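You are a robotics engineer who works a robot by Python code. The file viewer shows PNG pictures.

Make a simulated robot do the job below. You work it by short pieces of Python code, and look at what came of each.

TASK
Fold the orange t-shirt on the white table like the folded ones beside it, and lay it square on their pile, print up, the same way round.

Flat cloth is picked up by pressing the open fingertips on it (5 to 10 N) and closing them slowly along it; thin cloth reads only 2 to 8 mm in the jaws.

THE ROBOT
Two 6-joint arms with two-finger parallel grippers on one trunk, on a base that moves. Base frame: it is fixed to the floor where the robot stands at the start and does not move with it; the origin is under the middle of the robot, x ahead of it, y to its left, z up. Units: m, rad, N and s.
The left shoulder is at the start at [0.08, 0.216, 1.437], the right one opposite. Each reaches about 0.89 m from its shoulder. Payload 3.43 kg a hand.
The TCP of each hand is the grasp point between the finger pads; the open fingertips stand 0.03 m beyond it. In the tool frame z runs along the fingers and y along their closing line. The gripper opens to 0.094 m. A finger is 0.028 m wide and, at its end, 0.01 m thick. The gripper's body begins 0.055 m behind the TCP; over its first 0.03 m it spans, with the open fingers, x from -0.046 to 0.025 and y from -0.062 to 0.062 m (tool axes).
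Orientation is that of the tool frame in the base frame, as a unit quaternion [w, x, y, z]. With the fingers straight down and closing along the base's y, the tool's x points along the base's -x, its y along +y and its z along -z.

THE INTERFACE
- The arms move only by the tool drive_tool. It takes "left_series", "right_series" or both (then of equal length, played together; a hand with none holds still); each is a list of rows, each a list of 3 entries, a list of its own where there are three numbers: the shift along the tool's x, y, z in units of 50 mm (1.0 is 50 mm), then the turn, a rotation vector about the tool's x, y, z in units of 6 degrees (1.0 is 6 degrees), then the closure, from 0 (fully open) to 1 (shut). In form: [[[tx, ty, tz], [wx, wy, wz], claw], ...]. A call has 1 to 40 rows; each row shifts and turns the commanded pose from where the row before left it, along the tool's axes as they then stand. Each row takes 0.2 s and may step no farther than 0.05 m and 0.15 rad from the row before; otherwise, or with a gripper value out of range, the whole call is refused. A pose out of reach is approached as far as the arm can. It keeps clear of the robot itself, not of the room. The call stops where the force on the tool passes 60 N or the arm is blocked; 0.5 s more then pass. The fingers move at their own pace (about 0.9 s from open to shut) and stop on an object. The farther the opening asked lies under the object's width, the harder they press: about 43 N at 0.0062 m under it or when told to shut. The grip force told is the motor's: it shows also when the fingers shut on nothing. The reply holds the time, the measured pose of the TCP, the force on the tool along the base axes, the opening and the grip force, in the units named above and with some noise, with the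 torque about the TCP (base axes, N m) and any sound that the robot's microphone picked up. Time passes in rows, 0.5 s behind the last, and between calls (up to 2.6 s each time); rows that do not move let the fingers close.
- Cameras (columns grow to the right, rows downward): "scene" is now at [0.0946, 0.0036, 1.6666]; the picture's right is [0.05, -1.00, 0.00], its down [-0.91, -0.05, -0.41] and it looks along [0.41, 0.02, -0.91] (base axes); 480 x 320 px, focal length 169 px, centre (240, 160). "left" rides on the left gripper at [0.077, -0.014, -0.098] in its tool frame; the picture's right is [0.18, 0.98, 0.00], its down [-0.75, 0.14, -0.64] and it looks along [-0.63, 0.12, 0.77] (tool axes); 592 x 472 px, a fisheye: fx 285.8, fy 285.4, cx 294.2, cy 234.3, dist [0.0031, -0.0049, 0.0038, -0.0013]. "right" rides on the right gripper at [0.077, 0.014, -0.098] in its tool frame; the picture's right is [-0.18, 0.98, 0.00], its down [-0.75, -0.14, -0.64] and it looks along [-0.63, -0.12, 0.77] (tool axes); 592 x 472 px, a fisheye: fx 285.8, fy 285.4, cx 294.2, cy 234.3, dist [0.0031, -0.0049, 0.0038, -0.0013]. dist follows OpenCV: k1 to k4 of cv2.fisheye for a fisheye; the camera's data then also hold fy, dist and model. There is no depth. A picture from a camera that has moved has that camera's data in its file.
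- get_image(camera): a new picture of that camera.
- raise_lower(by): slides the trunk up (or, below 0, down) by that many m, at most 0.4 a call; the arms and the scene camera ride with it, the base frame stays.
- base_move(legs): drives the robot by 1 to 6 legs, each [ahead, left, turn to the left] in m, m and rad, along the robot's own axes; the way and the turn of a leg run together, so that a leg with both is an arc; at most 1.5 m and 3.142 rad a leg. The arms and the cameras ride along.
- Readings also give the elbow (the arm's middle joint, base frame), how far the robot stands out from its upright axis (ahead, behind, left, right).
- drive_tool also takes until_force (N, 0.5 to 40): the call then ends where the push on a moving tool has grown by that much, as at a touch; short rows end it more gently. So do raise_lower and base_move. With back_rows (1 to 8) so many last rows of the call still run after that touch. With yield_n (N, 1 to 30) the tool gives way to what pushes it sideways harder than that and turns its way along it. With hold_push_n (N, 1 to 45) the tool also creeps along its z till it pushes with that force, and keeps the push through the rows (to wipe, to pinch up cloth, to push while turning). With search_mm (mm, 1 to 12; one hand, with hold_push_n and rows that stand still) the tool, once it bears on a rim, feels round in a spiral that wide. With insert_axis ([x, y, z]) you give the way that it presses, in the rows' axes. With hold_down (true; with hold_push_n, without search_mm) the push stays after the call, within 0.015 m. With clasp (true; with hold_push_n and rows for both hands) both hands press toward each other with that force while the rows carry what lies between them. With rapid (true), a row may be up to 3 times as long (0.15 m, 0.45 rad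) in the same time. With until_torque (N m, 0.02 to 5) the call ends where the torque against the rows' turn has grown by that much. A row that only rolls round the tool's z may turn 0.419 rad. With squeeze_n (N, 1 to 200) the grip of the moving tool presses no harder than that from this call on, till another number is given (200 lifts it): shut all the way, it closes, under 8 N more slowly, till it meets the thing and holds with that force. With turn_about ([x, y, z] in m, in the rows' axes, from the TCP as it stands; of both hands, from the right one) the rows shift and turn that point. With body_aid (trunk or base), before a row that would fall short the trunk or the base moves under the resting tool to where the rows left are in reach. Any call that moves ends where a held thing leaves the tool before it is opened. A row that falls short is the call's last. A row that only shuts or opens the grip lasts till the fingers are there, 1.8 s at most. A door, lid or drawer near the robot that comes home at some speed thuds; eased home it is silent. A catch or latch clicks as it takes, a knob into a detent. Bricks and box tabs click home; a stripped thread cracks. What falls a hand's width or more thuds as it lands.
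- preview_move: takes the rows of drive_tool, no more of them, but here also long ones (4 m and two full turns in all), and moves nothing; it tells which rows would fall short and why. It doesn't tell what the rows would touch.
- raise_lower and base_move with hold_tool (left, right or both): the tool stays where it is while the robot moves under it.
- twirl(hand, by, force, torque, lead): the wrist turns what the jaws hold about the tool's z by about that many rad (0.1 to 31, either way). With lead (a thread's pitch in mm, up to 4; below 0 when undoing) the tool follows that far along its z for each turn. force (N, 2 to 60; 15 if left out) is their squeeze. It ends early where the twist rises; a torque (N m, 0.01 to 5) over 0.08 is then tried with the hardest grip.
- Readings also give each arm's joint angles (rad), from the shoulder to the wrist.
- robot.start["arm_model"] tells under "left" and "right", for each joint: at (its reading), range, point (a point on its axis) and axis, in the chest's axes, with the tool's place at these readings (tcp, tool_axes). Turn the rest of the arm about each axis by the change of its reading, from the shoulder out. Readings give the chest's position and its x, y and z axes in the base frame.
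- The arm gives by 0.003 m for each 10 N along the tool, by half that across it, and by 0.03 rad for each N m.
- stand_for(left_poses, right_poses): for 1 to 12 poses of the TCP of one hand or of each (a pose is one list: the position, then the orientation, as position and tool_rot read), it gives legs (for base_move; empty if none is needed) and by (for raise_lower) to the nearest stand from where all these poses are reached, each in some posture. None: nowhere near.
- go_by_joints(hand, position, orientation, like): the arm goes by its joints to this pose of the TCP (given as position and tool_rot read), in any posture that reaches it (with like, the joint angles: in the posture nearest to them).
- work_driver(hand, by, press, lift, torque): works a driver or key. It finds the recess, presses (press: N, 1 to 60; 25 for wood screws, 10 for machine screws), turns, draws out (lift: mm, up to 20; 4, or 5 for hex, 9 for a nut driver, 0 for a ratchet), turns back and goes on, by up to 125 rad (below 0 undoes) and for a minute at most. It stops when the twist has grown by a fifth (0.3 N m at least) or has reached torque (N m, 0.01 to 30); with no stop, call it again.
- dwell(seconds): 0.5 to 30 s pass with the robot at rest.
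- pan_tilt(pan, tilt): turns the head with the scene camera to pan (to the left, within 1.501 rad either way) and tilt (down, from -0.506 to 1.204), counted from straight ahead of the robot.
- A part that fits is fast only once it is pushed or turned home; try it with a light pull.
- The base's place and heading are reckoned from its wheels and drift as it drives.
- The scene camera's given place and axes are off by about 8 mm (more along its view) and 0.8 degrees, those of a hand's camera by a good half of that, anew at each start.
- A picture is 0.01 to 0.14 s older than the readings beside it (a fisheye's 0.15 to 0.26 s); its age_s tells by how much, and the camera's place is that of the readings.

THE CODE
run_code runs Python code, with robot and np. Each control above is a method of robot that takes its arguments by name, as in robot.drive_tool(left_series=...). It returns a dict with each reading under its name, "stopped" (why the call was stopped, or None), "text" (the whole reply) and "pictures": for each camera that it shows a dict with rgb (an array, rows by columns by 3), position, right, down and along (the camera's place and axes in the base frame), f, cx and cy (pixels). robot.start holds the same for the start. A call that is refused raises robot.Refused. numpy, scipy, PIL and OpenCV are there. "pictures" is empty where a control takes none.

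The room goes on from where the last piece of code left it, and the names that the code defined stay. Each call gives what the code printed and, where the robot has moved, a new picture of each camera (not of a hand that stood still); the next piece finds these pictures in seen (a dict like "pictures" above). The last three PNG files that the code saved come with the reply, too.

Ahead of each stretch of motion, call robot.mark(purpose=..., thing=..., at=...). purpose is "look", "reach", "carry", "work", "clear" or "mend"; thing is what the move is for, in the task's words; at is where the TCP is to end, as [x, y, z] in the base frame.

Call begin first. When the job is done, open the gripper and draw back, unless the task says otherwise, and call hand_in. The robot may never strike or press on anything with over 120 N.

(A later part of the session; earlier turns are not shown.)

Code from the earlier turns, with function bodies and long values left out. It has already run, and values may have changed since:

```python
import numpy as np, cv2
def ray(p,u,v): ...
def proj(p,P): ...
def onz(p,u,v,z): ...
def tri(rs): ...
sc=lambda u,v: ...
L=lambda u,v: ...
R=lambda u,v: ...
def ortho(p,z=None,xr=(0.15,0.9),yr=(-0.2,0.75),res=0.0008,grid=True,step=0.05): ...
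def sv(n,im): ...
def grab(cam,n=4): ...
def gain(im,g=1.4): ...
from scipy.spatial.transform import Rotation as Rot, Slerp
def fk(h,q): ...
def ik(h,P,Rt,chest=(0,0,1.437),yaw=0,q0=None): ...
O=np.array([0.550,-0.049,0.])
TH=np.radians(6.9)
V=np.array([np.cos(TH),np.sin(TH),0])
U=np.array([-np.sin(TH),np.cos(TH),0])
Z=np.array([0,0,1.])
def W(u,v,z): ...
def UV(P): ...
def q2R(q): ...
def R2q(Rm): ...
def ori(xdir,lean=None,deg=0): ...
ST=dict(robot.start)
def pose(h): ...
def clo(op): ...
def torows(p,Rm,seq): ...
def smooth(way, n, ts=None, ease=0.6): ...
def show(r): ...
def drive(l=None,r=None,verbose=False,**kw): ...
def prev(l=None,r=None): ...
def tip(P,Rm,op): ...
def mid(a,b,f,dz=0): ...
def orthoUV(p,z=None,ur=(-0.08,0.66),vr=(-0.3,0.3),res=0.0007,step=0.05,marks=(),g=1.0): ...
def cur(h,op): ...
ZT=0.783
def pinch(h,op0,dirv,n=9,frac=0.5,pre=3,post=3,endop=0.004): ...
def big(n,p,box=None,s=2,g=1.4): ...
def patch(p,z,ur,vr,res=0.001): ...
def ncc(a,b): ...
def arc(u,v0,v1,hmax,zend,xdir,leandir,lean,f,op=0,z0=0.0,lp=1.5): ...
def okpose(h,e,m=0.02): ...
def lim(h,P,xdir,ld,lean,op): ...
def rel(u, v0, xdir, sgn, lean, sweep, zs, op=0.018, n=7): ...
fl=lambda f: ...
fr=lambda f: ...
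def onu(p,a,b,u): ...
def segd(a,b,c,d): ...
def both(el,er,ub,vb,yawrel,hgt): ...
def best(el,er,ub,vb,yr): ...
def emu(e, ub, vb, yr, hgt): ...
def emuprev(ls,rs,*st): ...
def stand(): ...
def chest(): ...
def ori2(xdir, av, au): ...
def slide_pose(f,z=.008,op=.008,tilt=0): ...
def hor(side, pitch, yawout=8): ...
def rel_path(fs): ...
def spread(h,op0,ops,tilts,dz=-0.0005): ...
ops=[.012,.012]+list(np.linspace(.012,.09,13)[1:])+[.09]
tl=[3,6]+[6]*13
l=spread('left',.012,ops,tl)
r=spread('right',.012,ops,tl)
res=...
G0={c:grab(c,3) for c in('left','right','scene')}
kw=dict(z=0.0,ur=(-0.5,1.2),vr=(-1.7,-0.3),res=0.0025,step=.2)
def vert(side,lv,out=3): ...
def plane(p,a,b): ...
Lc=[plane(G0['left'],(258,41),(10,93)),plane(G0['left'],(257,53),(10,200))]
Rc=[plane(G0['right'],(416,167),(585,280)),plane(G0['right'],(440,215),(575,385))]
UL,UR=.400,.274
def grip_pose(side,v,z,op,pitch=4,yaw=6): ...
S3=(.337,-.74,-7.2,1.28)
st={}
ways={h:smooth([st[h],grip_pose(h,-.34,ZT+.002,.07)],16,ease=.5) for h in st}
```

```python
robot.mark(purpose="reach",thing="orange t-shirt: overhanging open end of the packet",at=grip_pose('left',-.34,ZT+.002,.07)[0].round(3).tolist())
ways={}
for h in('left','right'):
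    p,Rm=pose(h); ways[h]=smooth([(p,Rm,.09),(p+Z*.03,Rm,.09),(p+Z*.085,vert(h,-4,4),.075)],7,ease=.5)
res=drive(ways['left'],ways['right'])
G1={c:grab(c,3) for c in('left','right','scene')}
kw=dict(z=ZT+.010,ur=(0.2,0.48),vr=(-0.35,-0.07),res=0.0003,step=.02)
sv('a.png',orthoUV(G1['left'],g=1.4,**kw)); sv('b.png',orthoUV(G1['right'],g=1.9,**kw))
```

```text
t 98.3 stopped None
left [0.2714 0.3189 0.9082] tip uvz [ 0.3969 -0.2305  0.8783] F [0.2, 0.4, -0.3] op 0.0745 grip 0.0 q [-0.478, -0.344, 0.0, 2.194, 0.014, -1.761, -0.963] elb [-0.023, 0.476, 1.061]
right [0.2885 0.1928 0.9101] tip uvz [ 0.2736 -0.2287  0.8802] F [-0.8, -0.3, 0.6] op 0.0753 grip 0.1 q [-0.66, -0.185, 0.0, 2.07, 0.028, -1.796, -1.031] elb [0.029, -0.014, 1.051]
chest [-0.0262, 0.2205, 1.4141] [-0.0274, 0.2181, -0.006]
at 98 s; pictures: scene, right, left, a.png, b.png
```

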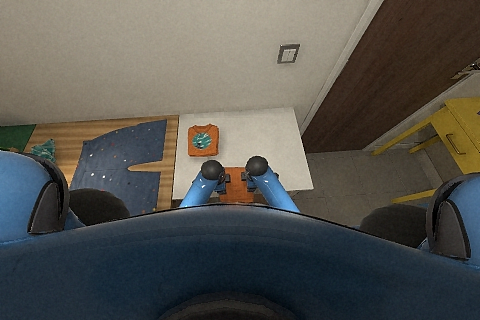

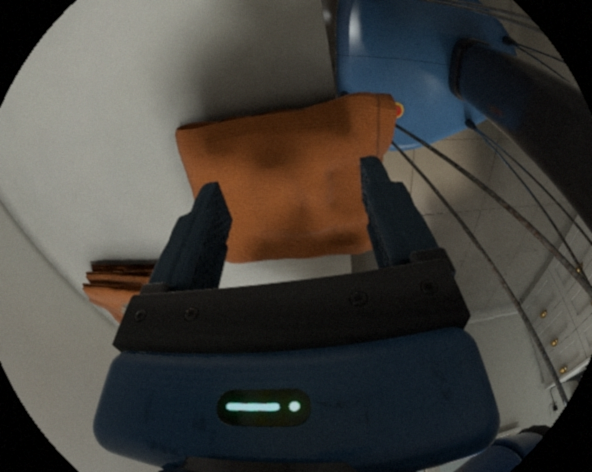

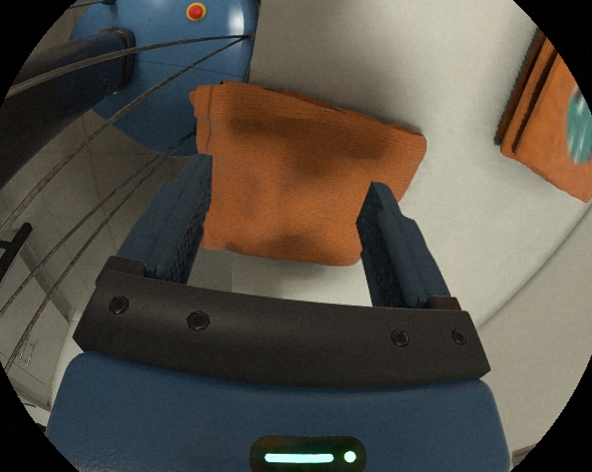

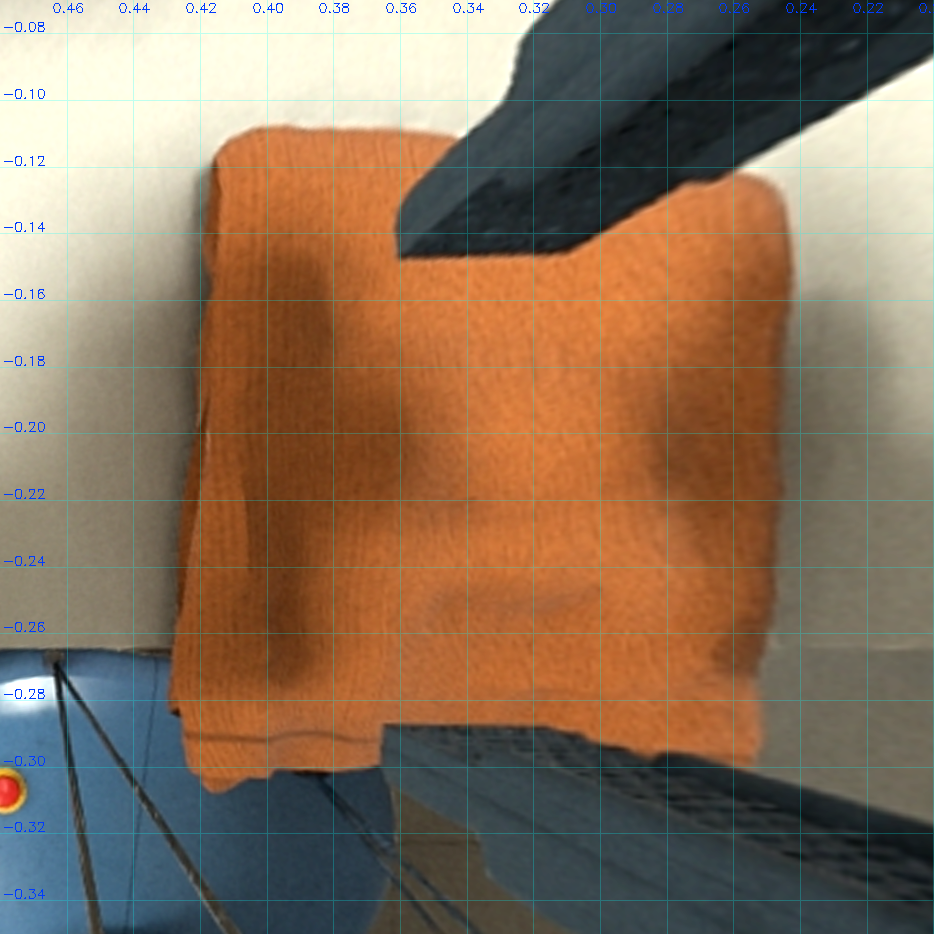

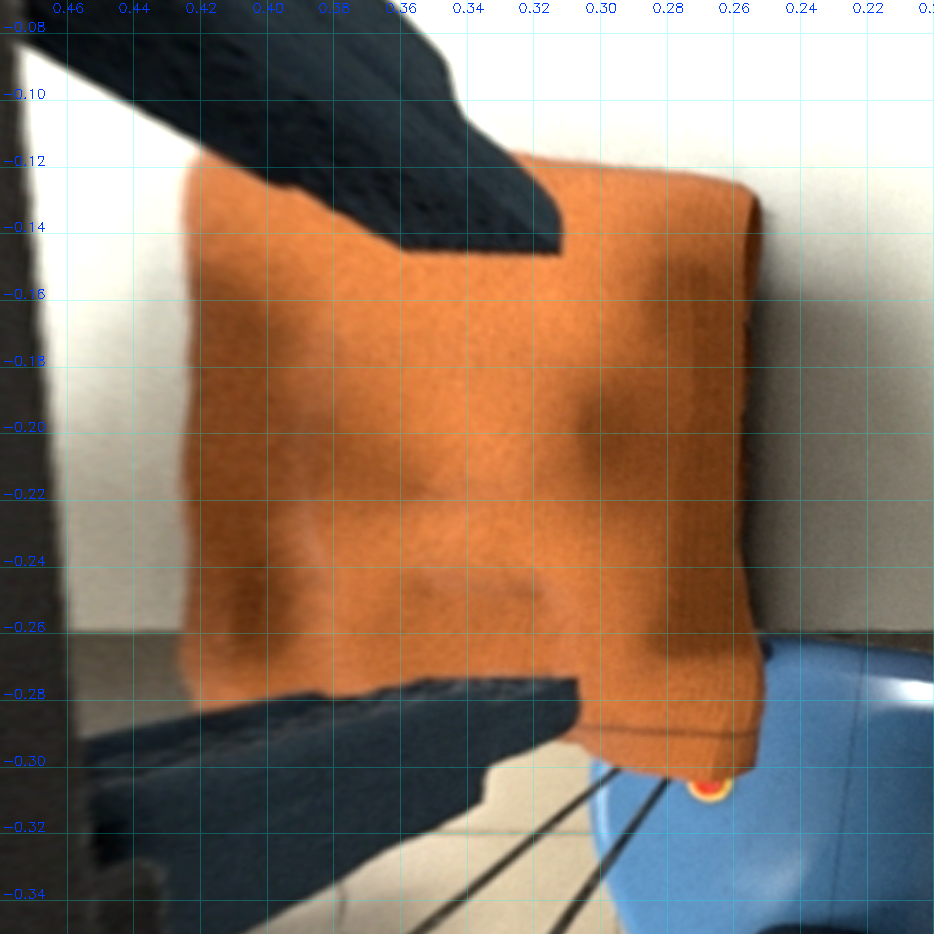

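```python
def legto(ub,vb,yr):
    u0,v0,y0,_=stand(); d=(ub-u0)*U+(vb-v0)*V; hd=TH+np.radians(y0)
    return [float(d[0]*np.cos(hd)+d[1]*np.sin(hd)),float(-d[0]*np.sin(hd)+d[1]*np.cos(hd)),float(np.radians(yr-y0))]
leg=legto(.337,-.79,stand()[2]); print(leg)
res=robot.base_move(legs=[leg]); ST.update(res); show(res)
res=robot.raise_lower(by=-0.13); ST.update(res); show(res); print(stand())
UL,UR=.402,.275
ways={h:smooth([cur(h,.075),grip_pose(h,-.338,ZT+.002,.065)],16,ease=.5) for h in('left','right')}
res=prev(ways['left'],ways['right'])
if 'every row' in res['text']:
    res=drive(ways['left'],ways['right'])
    H0={c:grab(c,3) for c in('left','right','scene')}
    big('a.png',H0['left'],(60,20,540,340),2.4,1.6); big('b.png',H0['right'],(60,20,540,340),2.4,2.2)
```

```text
[-0.24841517310088473, -0.03106647113097731, 0.0]
t 100.7 stopped None
left [0.024  0.2868 0.9083] tip uvz [ 0.3947 -0.4799  0.8784] F [0.2, 0.1, 0.1] op 0.0745 grip 0.1 q [-0.478, -0.344, 0.0, 2.194, 0.014, -1.761, -0.963] elb [-0.269, 0.446, 1.061]
right [0.0404 0.1607 0.9102] tip uvz [ 0.2715 -0.4788  0.8803] F [-1.7, 0.4, 1.5] op 0.0753 grip 0.2 q [-0.66, -0.185, 0.0, 2.07, 0.03, -1.794, -1.033] elb [-0.22, -0.045, 1.051]
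chest [-0.2746, 0.1898, 1.4141] [-0.2745, 0.1855, -0.009]
t 102.8 stopped None
left [0.0251 0.2869 0.7787] tip uvz [ 0.3946 -0.4788  0.7488] F [-0.9, 0.2, 2.2] op 0.0745 grip 0.0 q [-0.478, -0.344, 0.0, 2.196, 0.014, -1.763, -0.965] elb [-0.268, 0.446, 0.931]
right [0.0413 0.1612 0.781 ] tip uvz [ 0.2719 -0.4779  0.7511] F [-0.3, -2.2, 2.1] op 0.0753 grip 0.0 q [-0.661, -0.183, 0.0, 2.072, 0.03, -1.798, -1.031] elb [-0.219, -0.045, 0.921]
chest [-0.2733, 0.1899, 1.2841] [-0.2741, 0.1855, -0.009]
(np.float64(0.3360783883995095), np.float64(-0.7886364288129154), np.float64(-7.444293531604593), np.float64(1.2841))
every row is in reach
t 106.5 stopped None
left [0.1354 0.309  0.7866] tip uvz [ 0.4022 -0.3388  0.7845] F [-2.6, 2.6, -2.1] op 0.0655 grip 0.1 q [-0.675, -0.464, 0.0, 1.691, -1.857, -0.737, 0.449] elb [-0.291, 0.486, 0.944]
right [0.1522 0.1771 0.7862] tip uvz [ 0.2754 -0.338   0.784 ] F [1.0, 0.7, -3.0] op 0.0652 grip 0.0 q [-0.826, -0.314, 0.0, 1.593, -1.868, -0.62, 0.414] elb [-0.248, -0.083, 0.928]
chest [-0.273, 0.19, 1.2841] [-0.2741, 0.1855, -0.009]
at 107 s; pictures: scene, right, left, a.png, b.png
```

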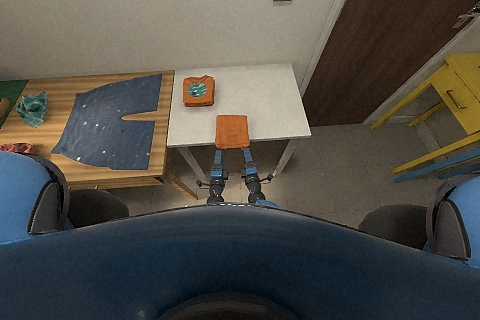

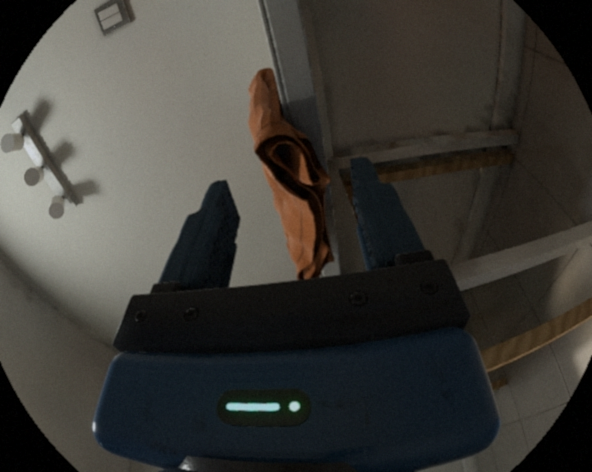

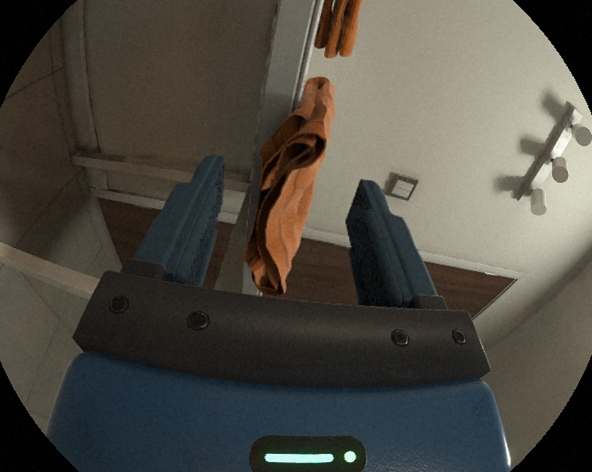

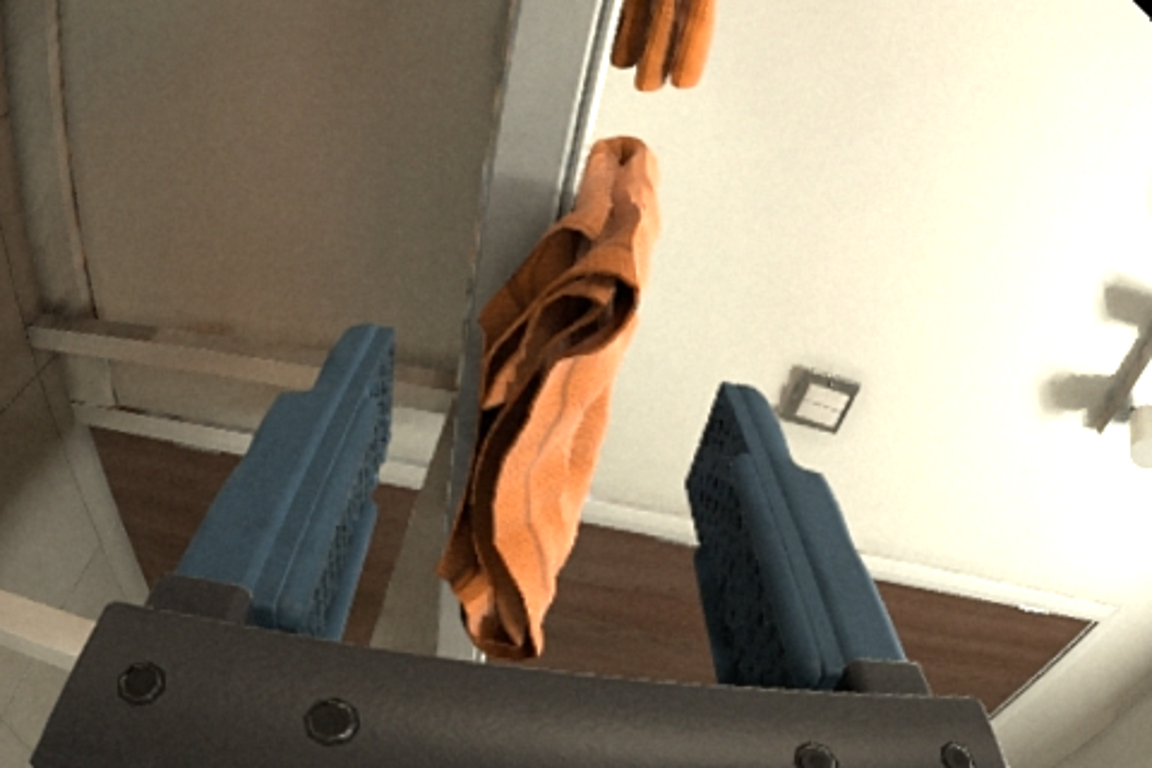

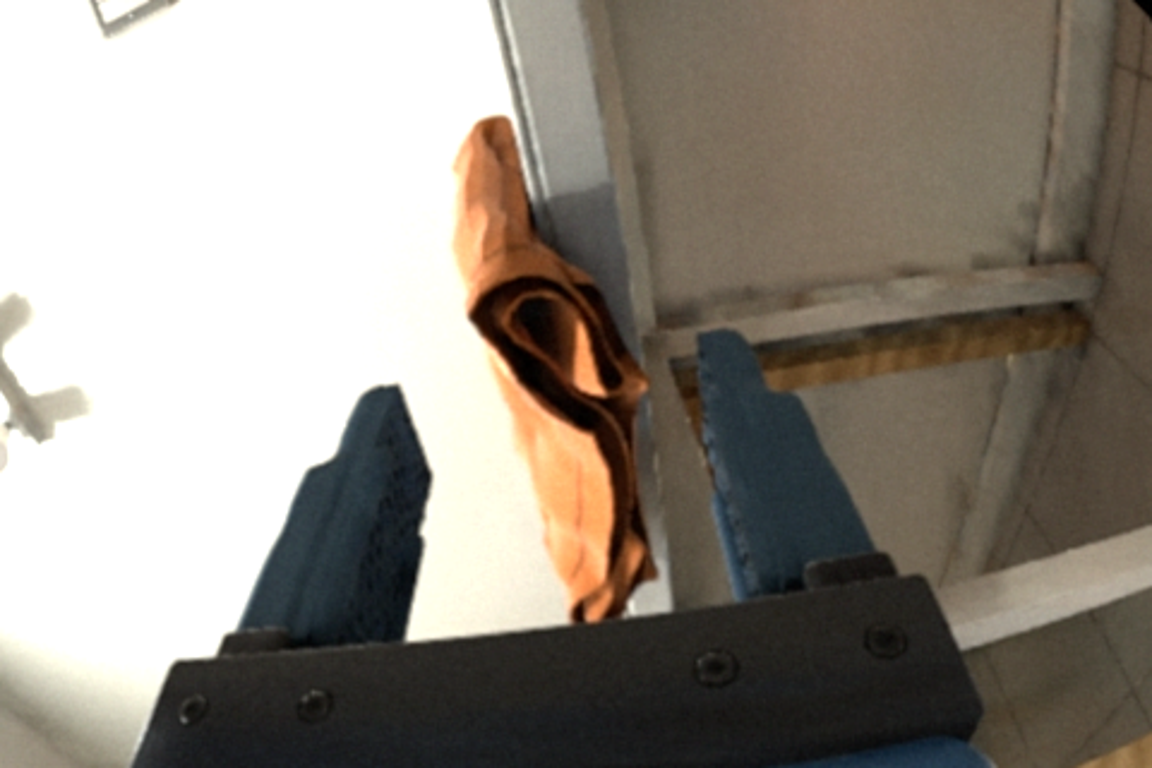

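```python
Lr=lambda a,b:ray(H0['left'],60+a/2.4-.5,20+b/2.4-.5); Rr=lambda a,b:ray(H0['right'],60+a/2.4-.5,20+b/2.4-.5)
for nm,a,b in[('left neck tip',(480,320),(655,577)),('right neck tip',(438,573),(648,385)),('left hem top',(636,290),(572,612)),('right hem top',(542,650),(468,310))]:
    P,e=tri([Lr(*a),Rr(*b)]); print(nm,UV(P).round(3),e)
sv('a.png',orthoUV(H0['scene'],z=ZT,ur=(0.15,0.66),vr=(-0.42,0.22),res=0.0006,step=.02,g=1.3))
for h in('left','right'):
    p,Rm=pose(h); print(h,UV(onz(H0['scene'],*proj(H0['scene'],p+.03*Rm[:,2]+Z*.043),ZT)).round(3))
# front view on the plane of the table's edge
def front(p,v,ur=(0.2,0.48),zr=(0.72,0.84),res=0.0003,g=1.5):
    zs=np.arange(zr[1],zr[0],-res); us=np.arange(ur[1],ur[0],-res); Zz,Uu=np.meshgrid(zs,us,indexing='ij')
    uv=proj(p,O+Uu[...,None]*U+v*V+Zz[...,None]*Z).astype(np.float32)
    im=gain(cv2.remap(np.ascontiguousarray(p['rgb']),uv[...,0],uv[...,1],cv2.INTER_CUBIC),g)
    for z in np.arange(zr[0],zr[1],.02):
        rr=int((zr[1]-z)/res); cv2.line(im,(0,rr),(im.shape[1],rr),(0,200,200),1); cv2.putText(im,'%.2f'%z,(2,rr-2),0,.45,(0,60,255),1)
    for u in np.arange(ur[0],ur[1],.02):
        cc=int((ur[1]-u)/res); cv2.line(im,(cc,0),(cc,im.shape[0]),(0,200,200),1); cv2.putText(im,'%.2f'%u,(cc-15,12),0,.45,(0,60,255),1)
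    return im
sv('b.png',np.vstack([front(H0['left'],-.295),front(H0['right'],-.295,g=2.1)]))
```

```text
left neck tip [ 0.396 -0.293  0.762] [0.0037, 0.0037]
right neck tip [ 0.297 -0.304  0.758] [0.0028, 0.0028]
left hem top [ 0.412 -0.289  0.8  ] [0.0015, 0.0015]
right hem top [ 0.262 -0.306  0.801] [0.0015, 0.0015]
left [ 0.407 -0.316  0.783]
right [ 0.272 -0.315  0.783]
at 107 s; pictures: a.png, b.png
```

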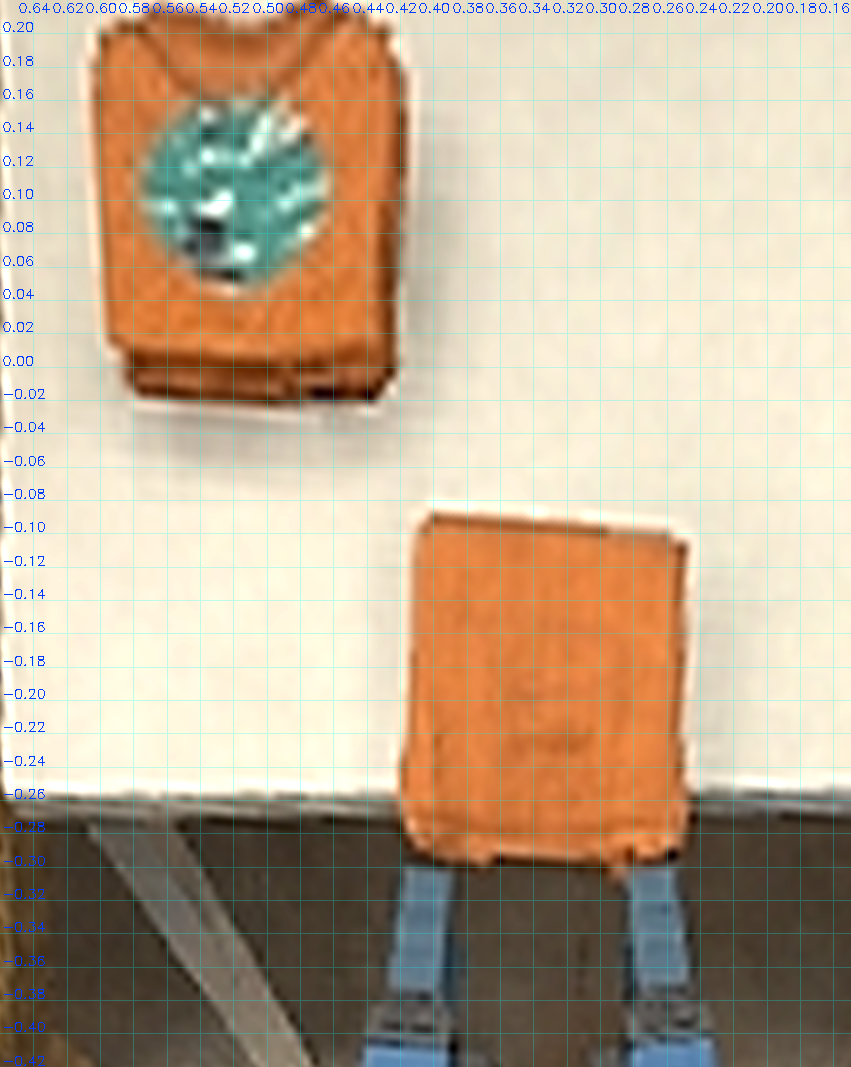

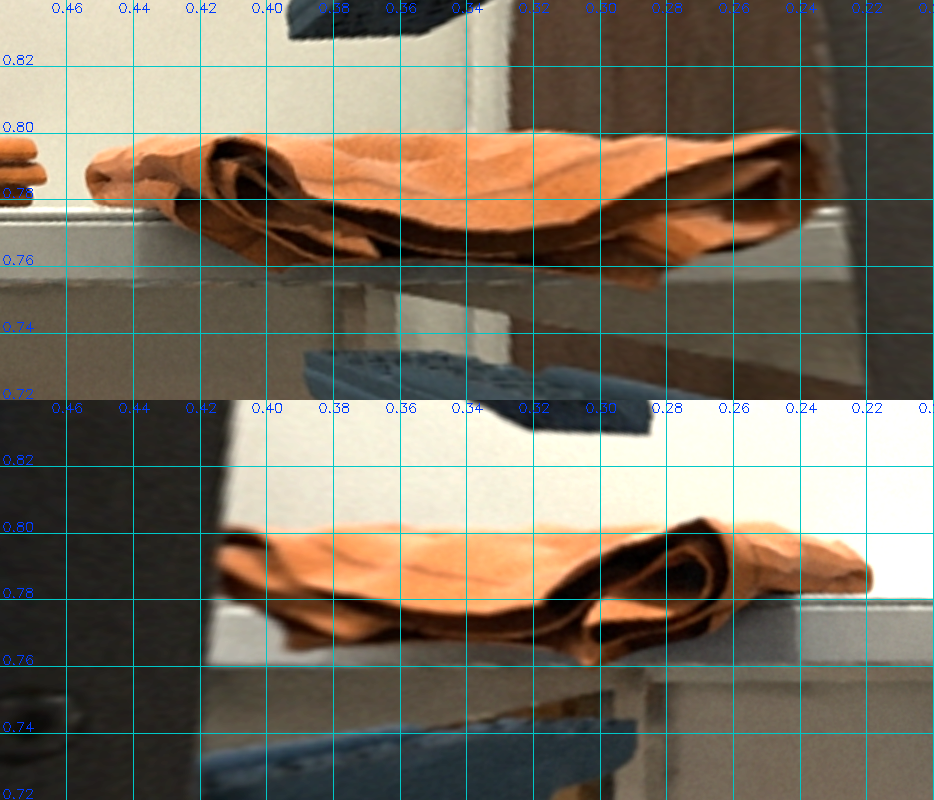

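```python
robot.mark(purpose="reach",thing="orange t-shirt: both corners of the open end",at=grip_pose('left',-.276,ZT-.003,.07)[0].round(3).tolist())
UL,UR=.400,.275
ways={h:smooth([cur(h,.065),grip_pose(h,-.32,ZT-.003,.07),grip_pose(h,-.276,ZT-.003,.07)],7,ts=[0,1,3],ease=.5) for h in('left','right')}
res=drive(ways['left'],ways['right'])
H1={c:grab(c,4) for c in('left','right','scene')}
big('a.png',H1['left'],(120,20,480,320),3,1.6); big('b.png',H1['right'],(120,20,480,320),3,2.2)
sv('c.png',orthoUV(H1['scene'],z=ZT,ur=(0.2,0.48),vr=(-0.38,-0.08),res=0.0003,step=.02,g=1.3))
for h in('left','right'):
    p,Rm=pose(h); print(h,[UV(onz(H1['scene'],*proj(H1['scene'],p+.03*Rm[:,2]+Z*dz),ZT)).round(3) for dz in(.035,.045)])
```

```text
t 108.5 stopped None
left [0.1986 0.3147 0.7815] tip uvz [ 0.4    -0.2754  0.7795] F [-2.3, 1.9, 0.1] op 0.0697 grip 0.1 q [-0.454, -0.332, 0.0, 1.585, -2.011, -0.529, 0.536] elb [-0.266, 0.442, 0.93]
right [0.2141 0.1834 0.7817] tip uvz [ 0.2742 -0.2758  0.7795] F [-0.6, 0.0, -2.6] op 0.0703 grip 0.0 q [-0.674, -0.18, 0.0, 1.466, -1.977, -0.48, 0.49] elb [-0.217, -0.044, 0.921]
chest [-0.2731, 0.19, 1.2841] [-0.2741, 0.1855, -0.009]
left [array([ 0.403, -0.256,  0.783]), array([ 0.404, -0.25 ,  0.783])]
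right [array([ 0.272, -0.257,  0.783]), array([ 0.271, -0.251,  0.783])]
at 108 s; pictures: scene, right, left, a.png, b.png, c.png
```

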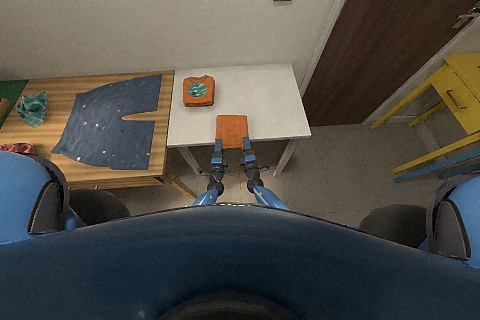

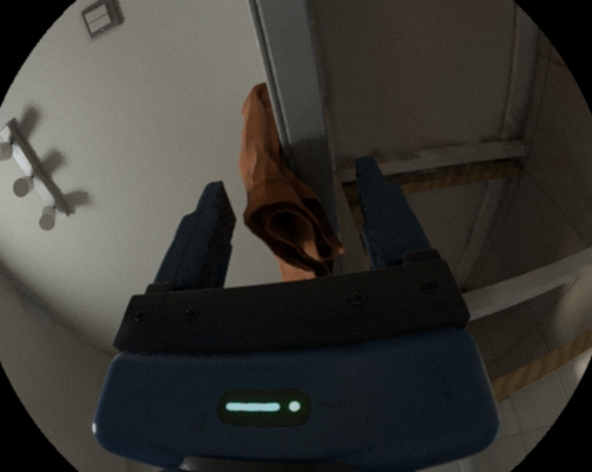

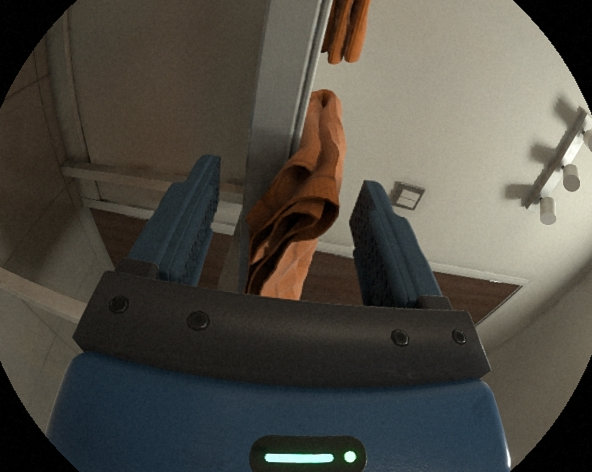

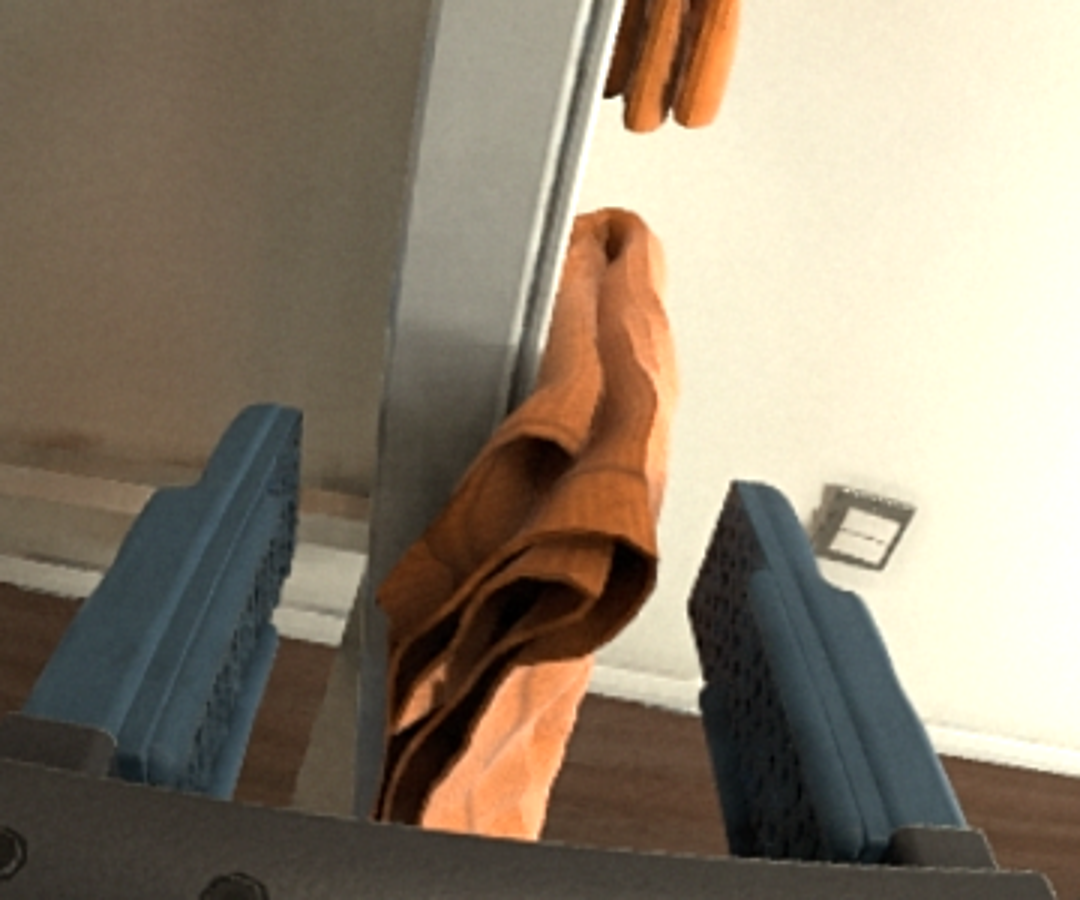

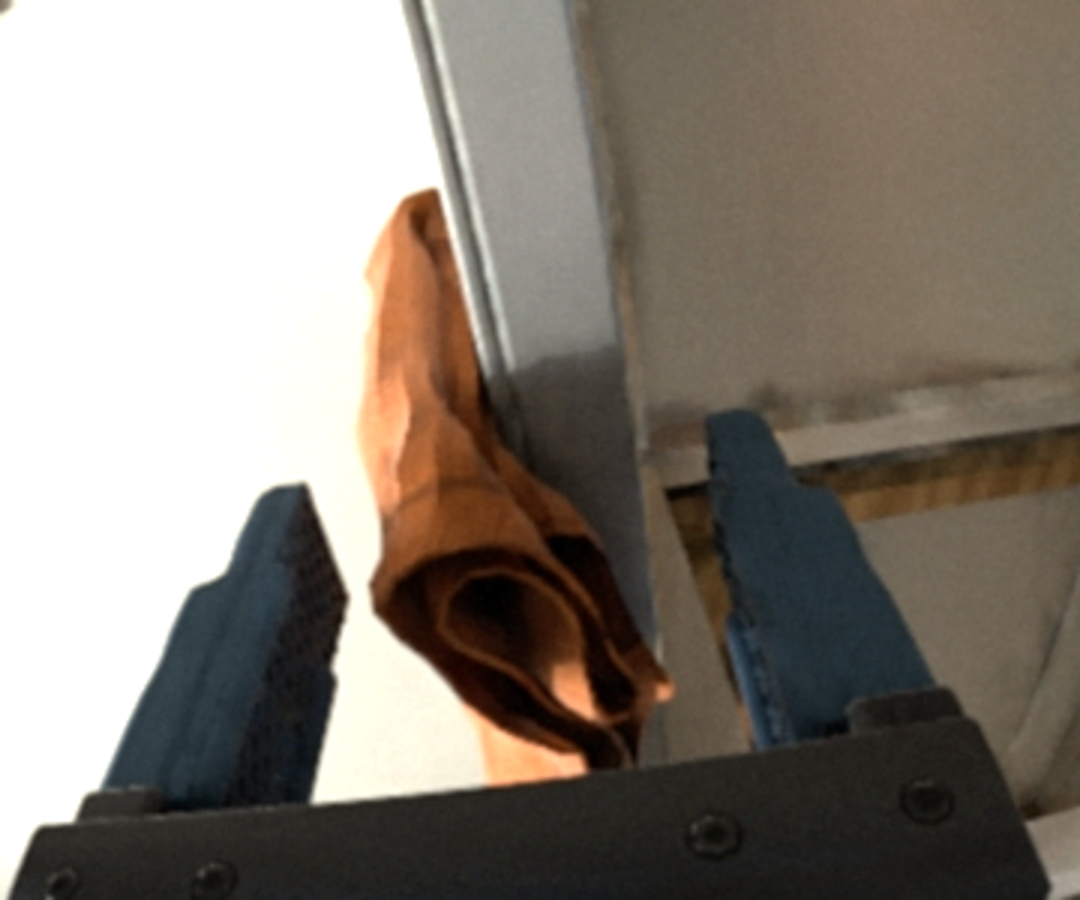

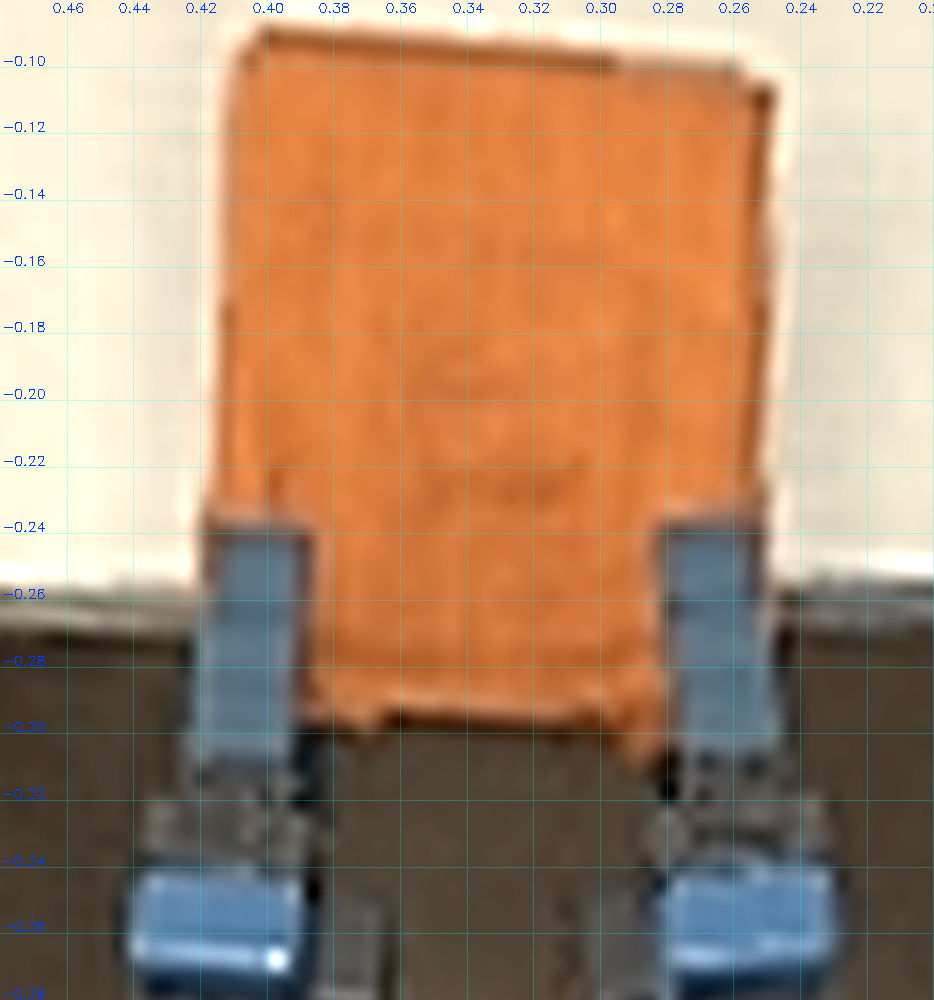

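```python
L1=lambda a,b:ray(H1['left'],120+a/3-.5,20+b/3-.5); R1=lambda a,b:ray(H1['right'],120+a/3-.5,20+b/3-.5)
for nm,a,b in[('L shoulder',Lr(590,238),L1(572,455)),('L hem top',Lr(637,292),L1(657,555)),('L neck',Lr(479,320),L1(377,598)),('R hem top',Rr(468,310),R1(371,587)),('R neck',Rr(649,385),R1(675,690)),('R shoulder',Rr(590,283),R1(588,535))]:
    P,e=tri([a,b]); print(nm,UV(P).round(3),e)
# thickness of the slab seen from two distances gives the edge's distance
def slab(p,vv):
    out=[]
    zs=np.arange(0.80,0.74,-.0002); us=np.linspace(*( (0.47,0.49) if p is H0['left'] or p is H1['left'] else (0.19,0.21)),15)
    Zz,Uu=np.meshgrid(zs,us,indexing='ij'); uv=proj(p,O+Uu[...,None]*U+vv*V+Zz[...,None]*Z).astype(np.float32)
    return cv2.remap(np.ascontiguousarray(p['rgb']),uv[...,0],uv[...,1],cv2.INTER_CUBIC).astype(float).mean(1)
for h in('left','right'):
    print(h,[(vv,round(ncc(np.diff(slab(H0[h],vv),axis=0,n=1)[60:,None],np.diff(slab(H1[h],vv),axis=0,n=1)[60:,None]),2)) for vv in(-.28,-.27,-.265,-.26,-.255,-.25,-.24)])
```

```text
L shoulder [ 0.425 -0.291  0.783] [0.0004, 0.0004]
L hem top [ 0.417 -0.299  0.798] [0.0005, 0.0005]
L neck [ 0.4   -0.301  0.759] [0.0002, 0.0002]
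R hem top [ 0.268 -0.294  0.804] [0.0001, 0.0001]
R neck [ 0.301 -0.298  0.76 ] [0.0005, 0.0005]
R shoulder [ 0.27  -0.289  0.77 ] [0.0008, 0.0008]
left [(-0.28, np.float64(0.5)), (-0.27, np.float64(0.58)), (-0.265, np.float64(0.59)), (-0.26, np.float64(0.54)), (-0.255, np.float64(0.45)), (-0.25, np.float64(0.32)), (-0.24, np.float64(0.05))]
right [(-0.28, np.float64(-0.32)), (-0.27, np.float64(-0.26)), (-0.265, np.float64(-0.2)), (-0.26, np.float64(-0.11)), (-0.255, np.float64(0.0)), (-0.25, np.float64(0.14)), (-0.24, np.float64(0.46))]
at 108 s; pictures: none, as the robot has not moved
```

```python
robot.mark(purpose="reach",thing="orange t-shirt: grip both corners of the open end",at=grip_pose('left',-.271,ZT+.004,0)[0].round(3).tolist())
prof=[(-.273,-.003,.07),(-.271,-.002,.06),(-.271,-.001,.05),(-.271,.001,.04),(-.271,.002,.03),(-.271,.003,.02),(-.271,.004,0),(-.271,.004,0),(-.271,.004,0),(-.271,.004,0)]
res=drive([grip_pose('left',v,ZT+z,op) for v,z,op in prof],[grip_pose('right',v,ZT+z,op) for v,z,op in prof],squeeze_n=25)
H2={c:grab(c,3) for c in('left','right','scene')}
big('a.png',H2['left'],(170,60,420,300),4,1.7); big('b.png',H2['right'],(170,60,420,300),4,2.6)
```

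```text
t 110.9 stopped None
left [0.2029 0.3149 0.7894] tip uvz [ 0.3997 -0.2711  0.7873] F [-1.5, 3.4, -1.2] op 0.0109 grip 1.7 q [-0.443, -0.332, 0.0, 1.614, -1.967, -0.506, 0.492] elb [-0.266, 0.441, 0.93]
right [0.2187 0.1847 0.7891] tip uvz [ 0.275  -0.2711  0.7872] F [0.4, 0.6, -2.4] op 0.0112 grip 2.8 q [-0.667, -0.173, 0.0, 1.482, -1.965, -0.469, 0.478] elb [-0.216, -0.042, 0.921]
chest [-0.2731, 0.19, 1.2841] [-0.2741, 0.1855, -0.009]
at 111 s; pictures: scene, right, left, a.png, b.png
```

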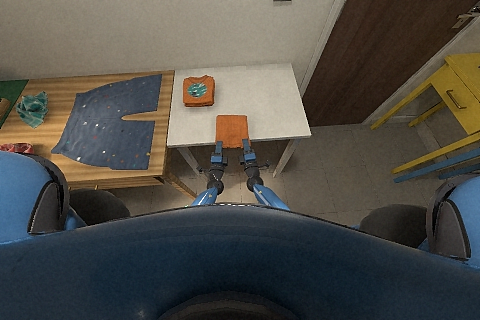

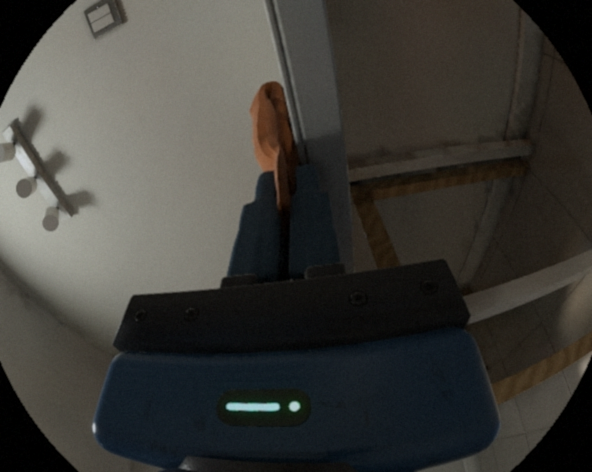

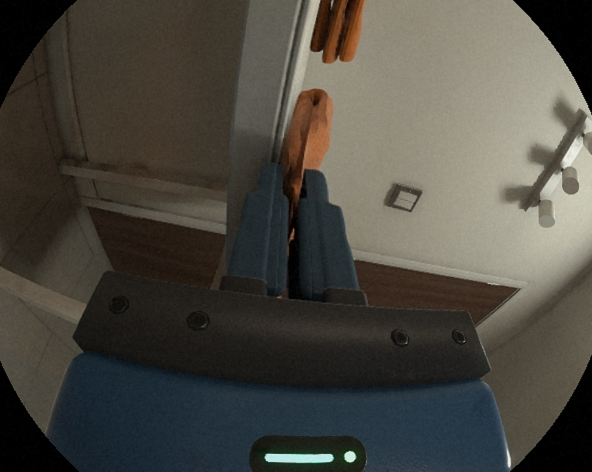

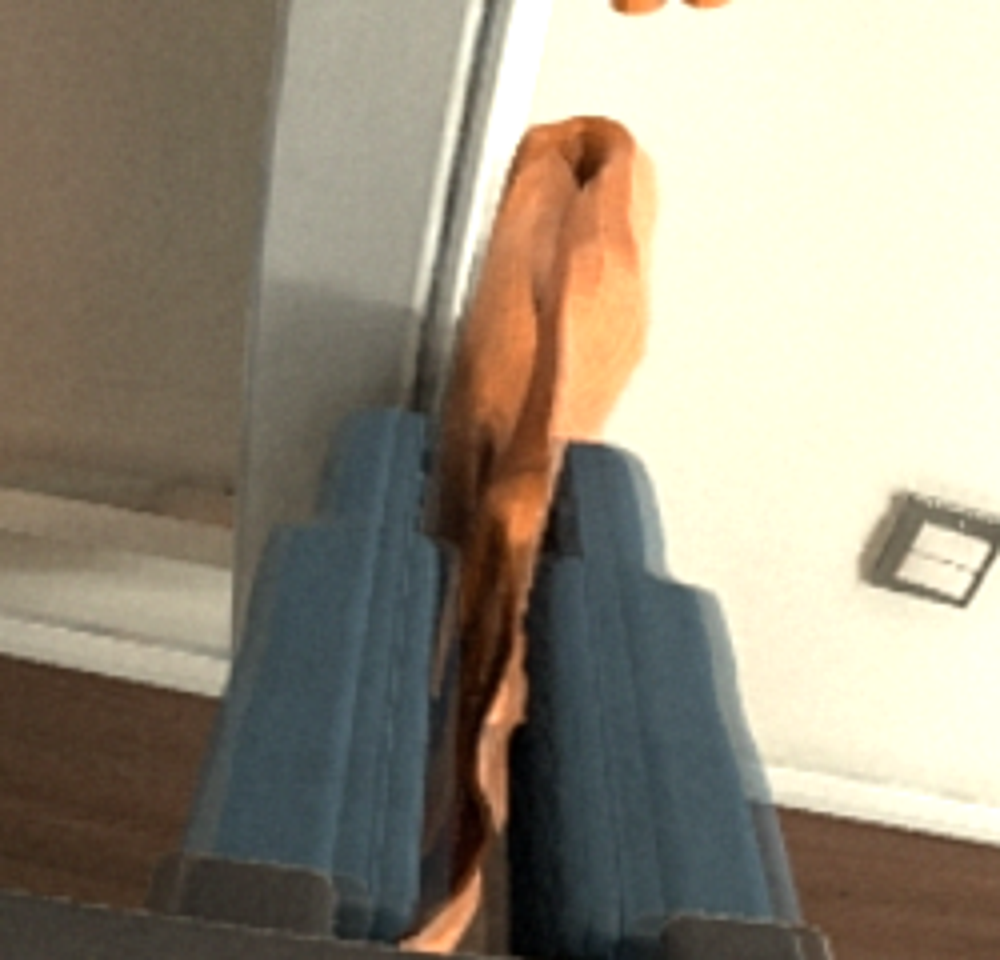

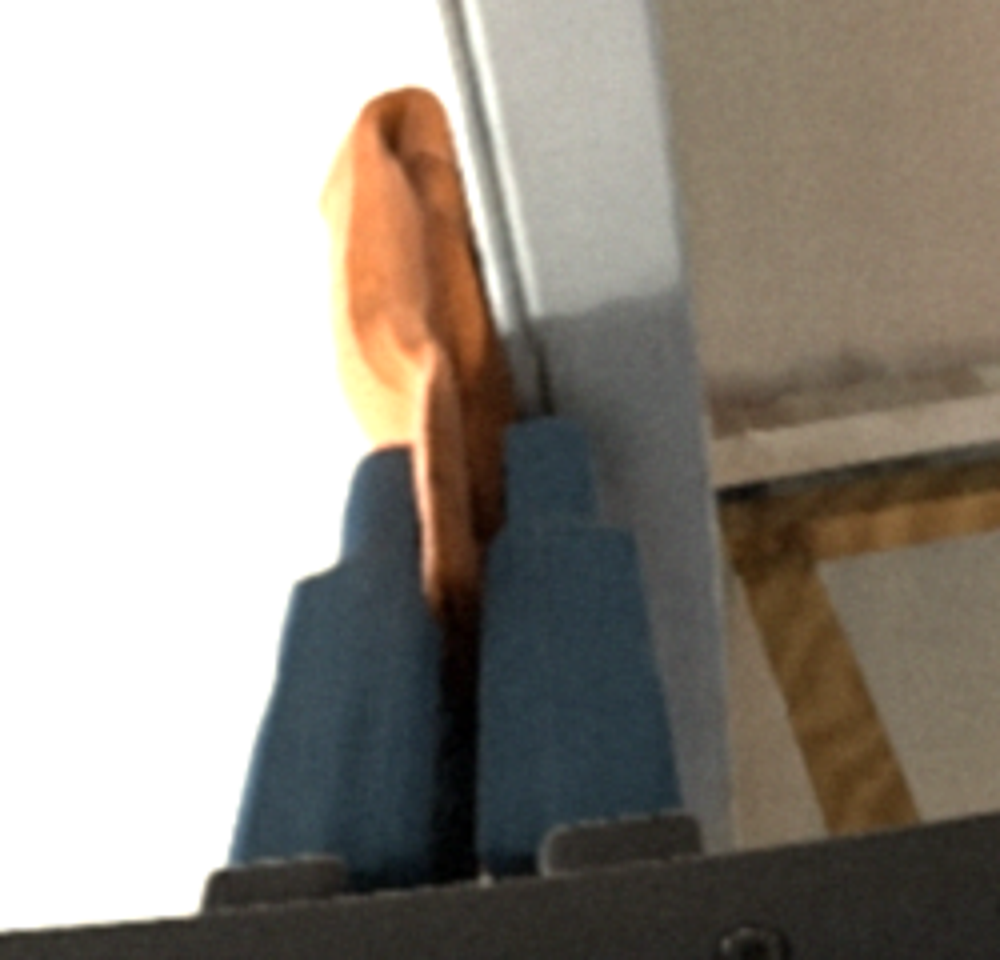

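```python
res=robot.dwell(seconds=0.5); ST.update(res); show(res)
H2={c:grab(c,3) for c in('left','right')}
big('a.png',H2['left'],(170,60,420,300),4,1.7); big('b.png',H2['right'],(170,60,420,300),4,2.6)
```

```text
t 111.9 stopped None
left [0.2031 0.315  0.7894] tip uvz [ 0.3998 -0.2709  0.7873] F [-1.1, 3.4, -2.1] op 0.0076 grip 28.5 q [-0.443, -0.332, 0.0, 1.614, -1.967, -0.504, 0.492] elb [-0.266, 0.441, 0.93]
right [0.2187 0.1848 0.7897] tip uvz [ 0.2751 -0.271   0.7878] F [0.5, 0.5, -2.3] op 0.0087 grip 27.3 q [-0.667, -0.175, 0.0, 1.484, -1.96, -0.468, 0.475] elb [-0.216, -0.043, 0.921]
chest [-0.2731, 0.19, 1.2841] [-0.2741, 0.1855, -0.009]
at 112 s; pictures: scene, a.png, b.png
```

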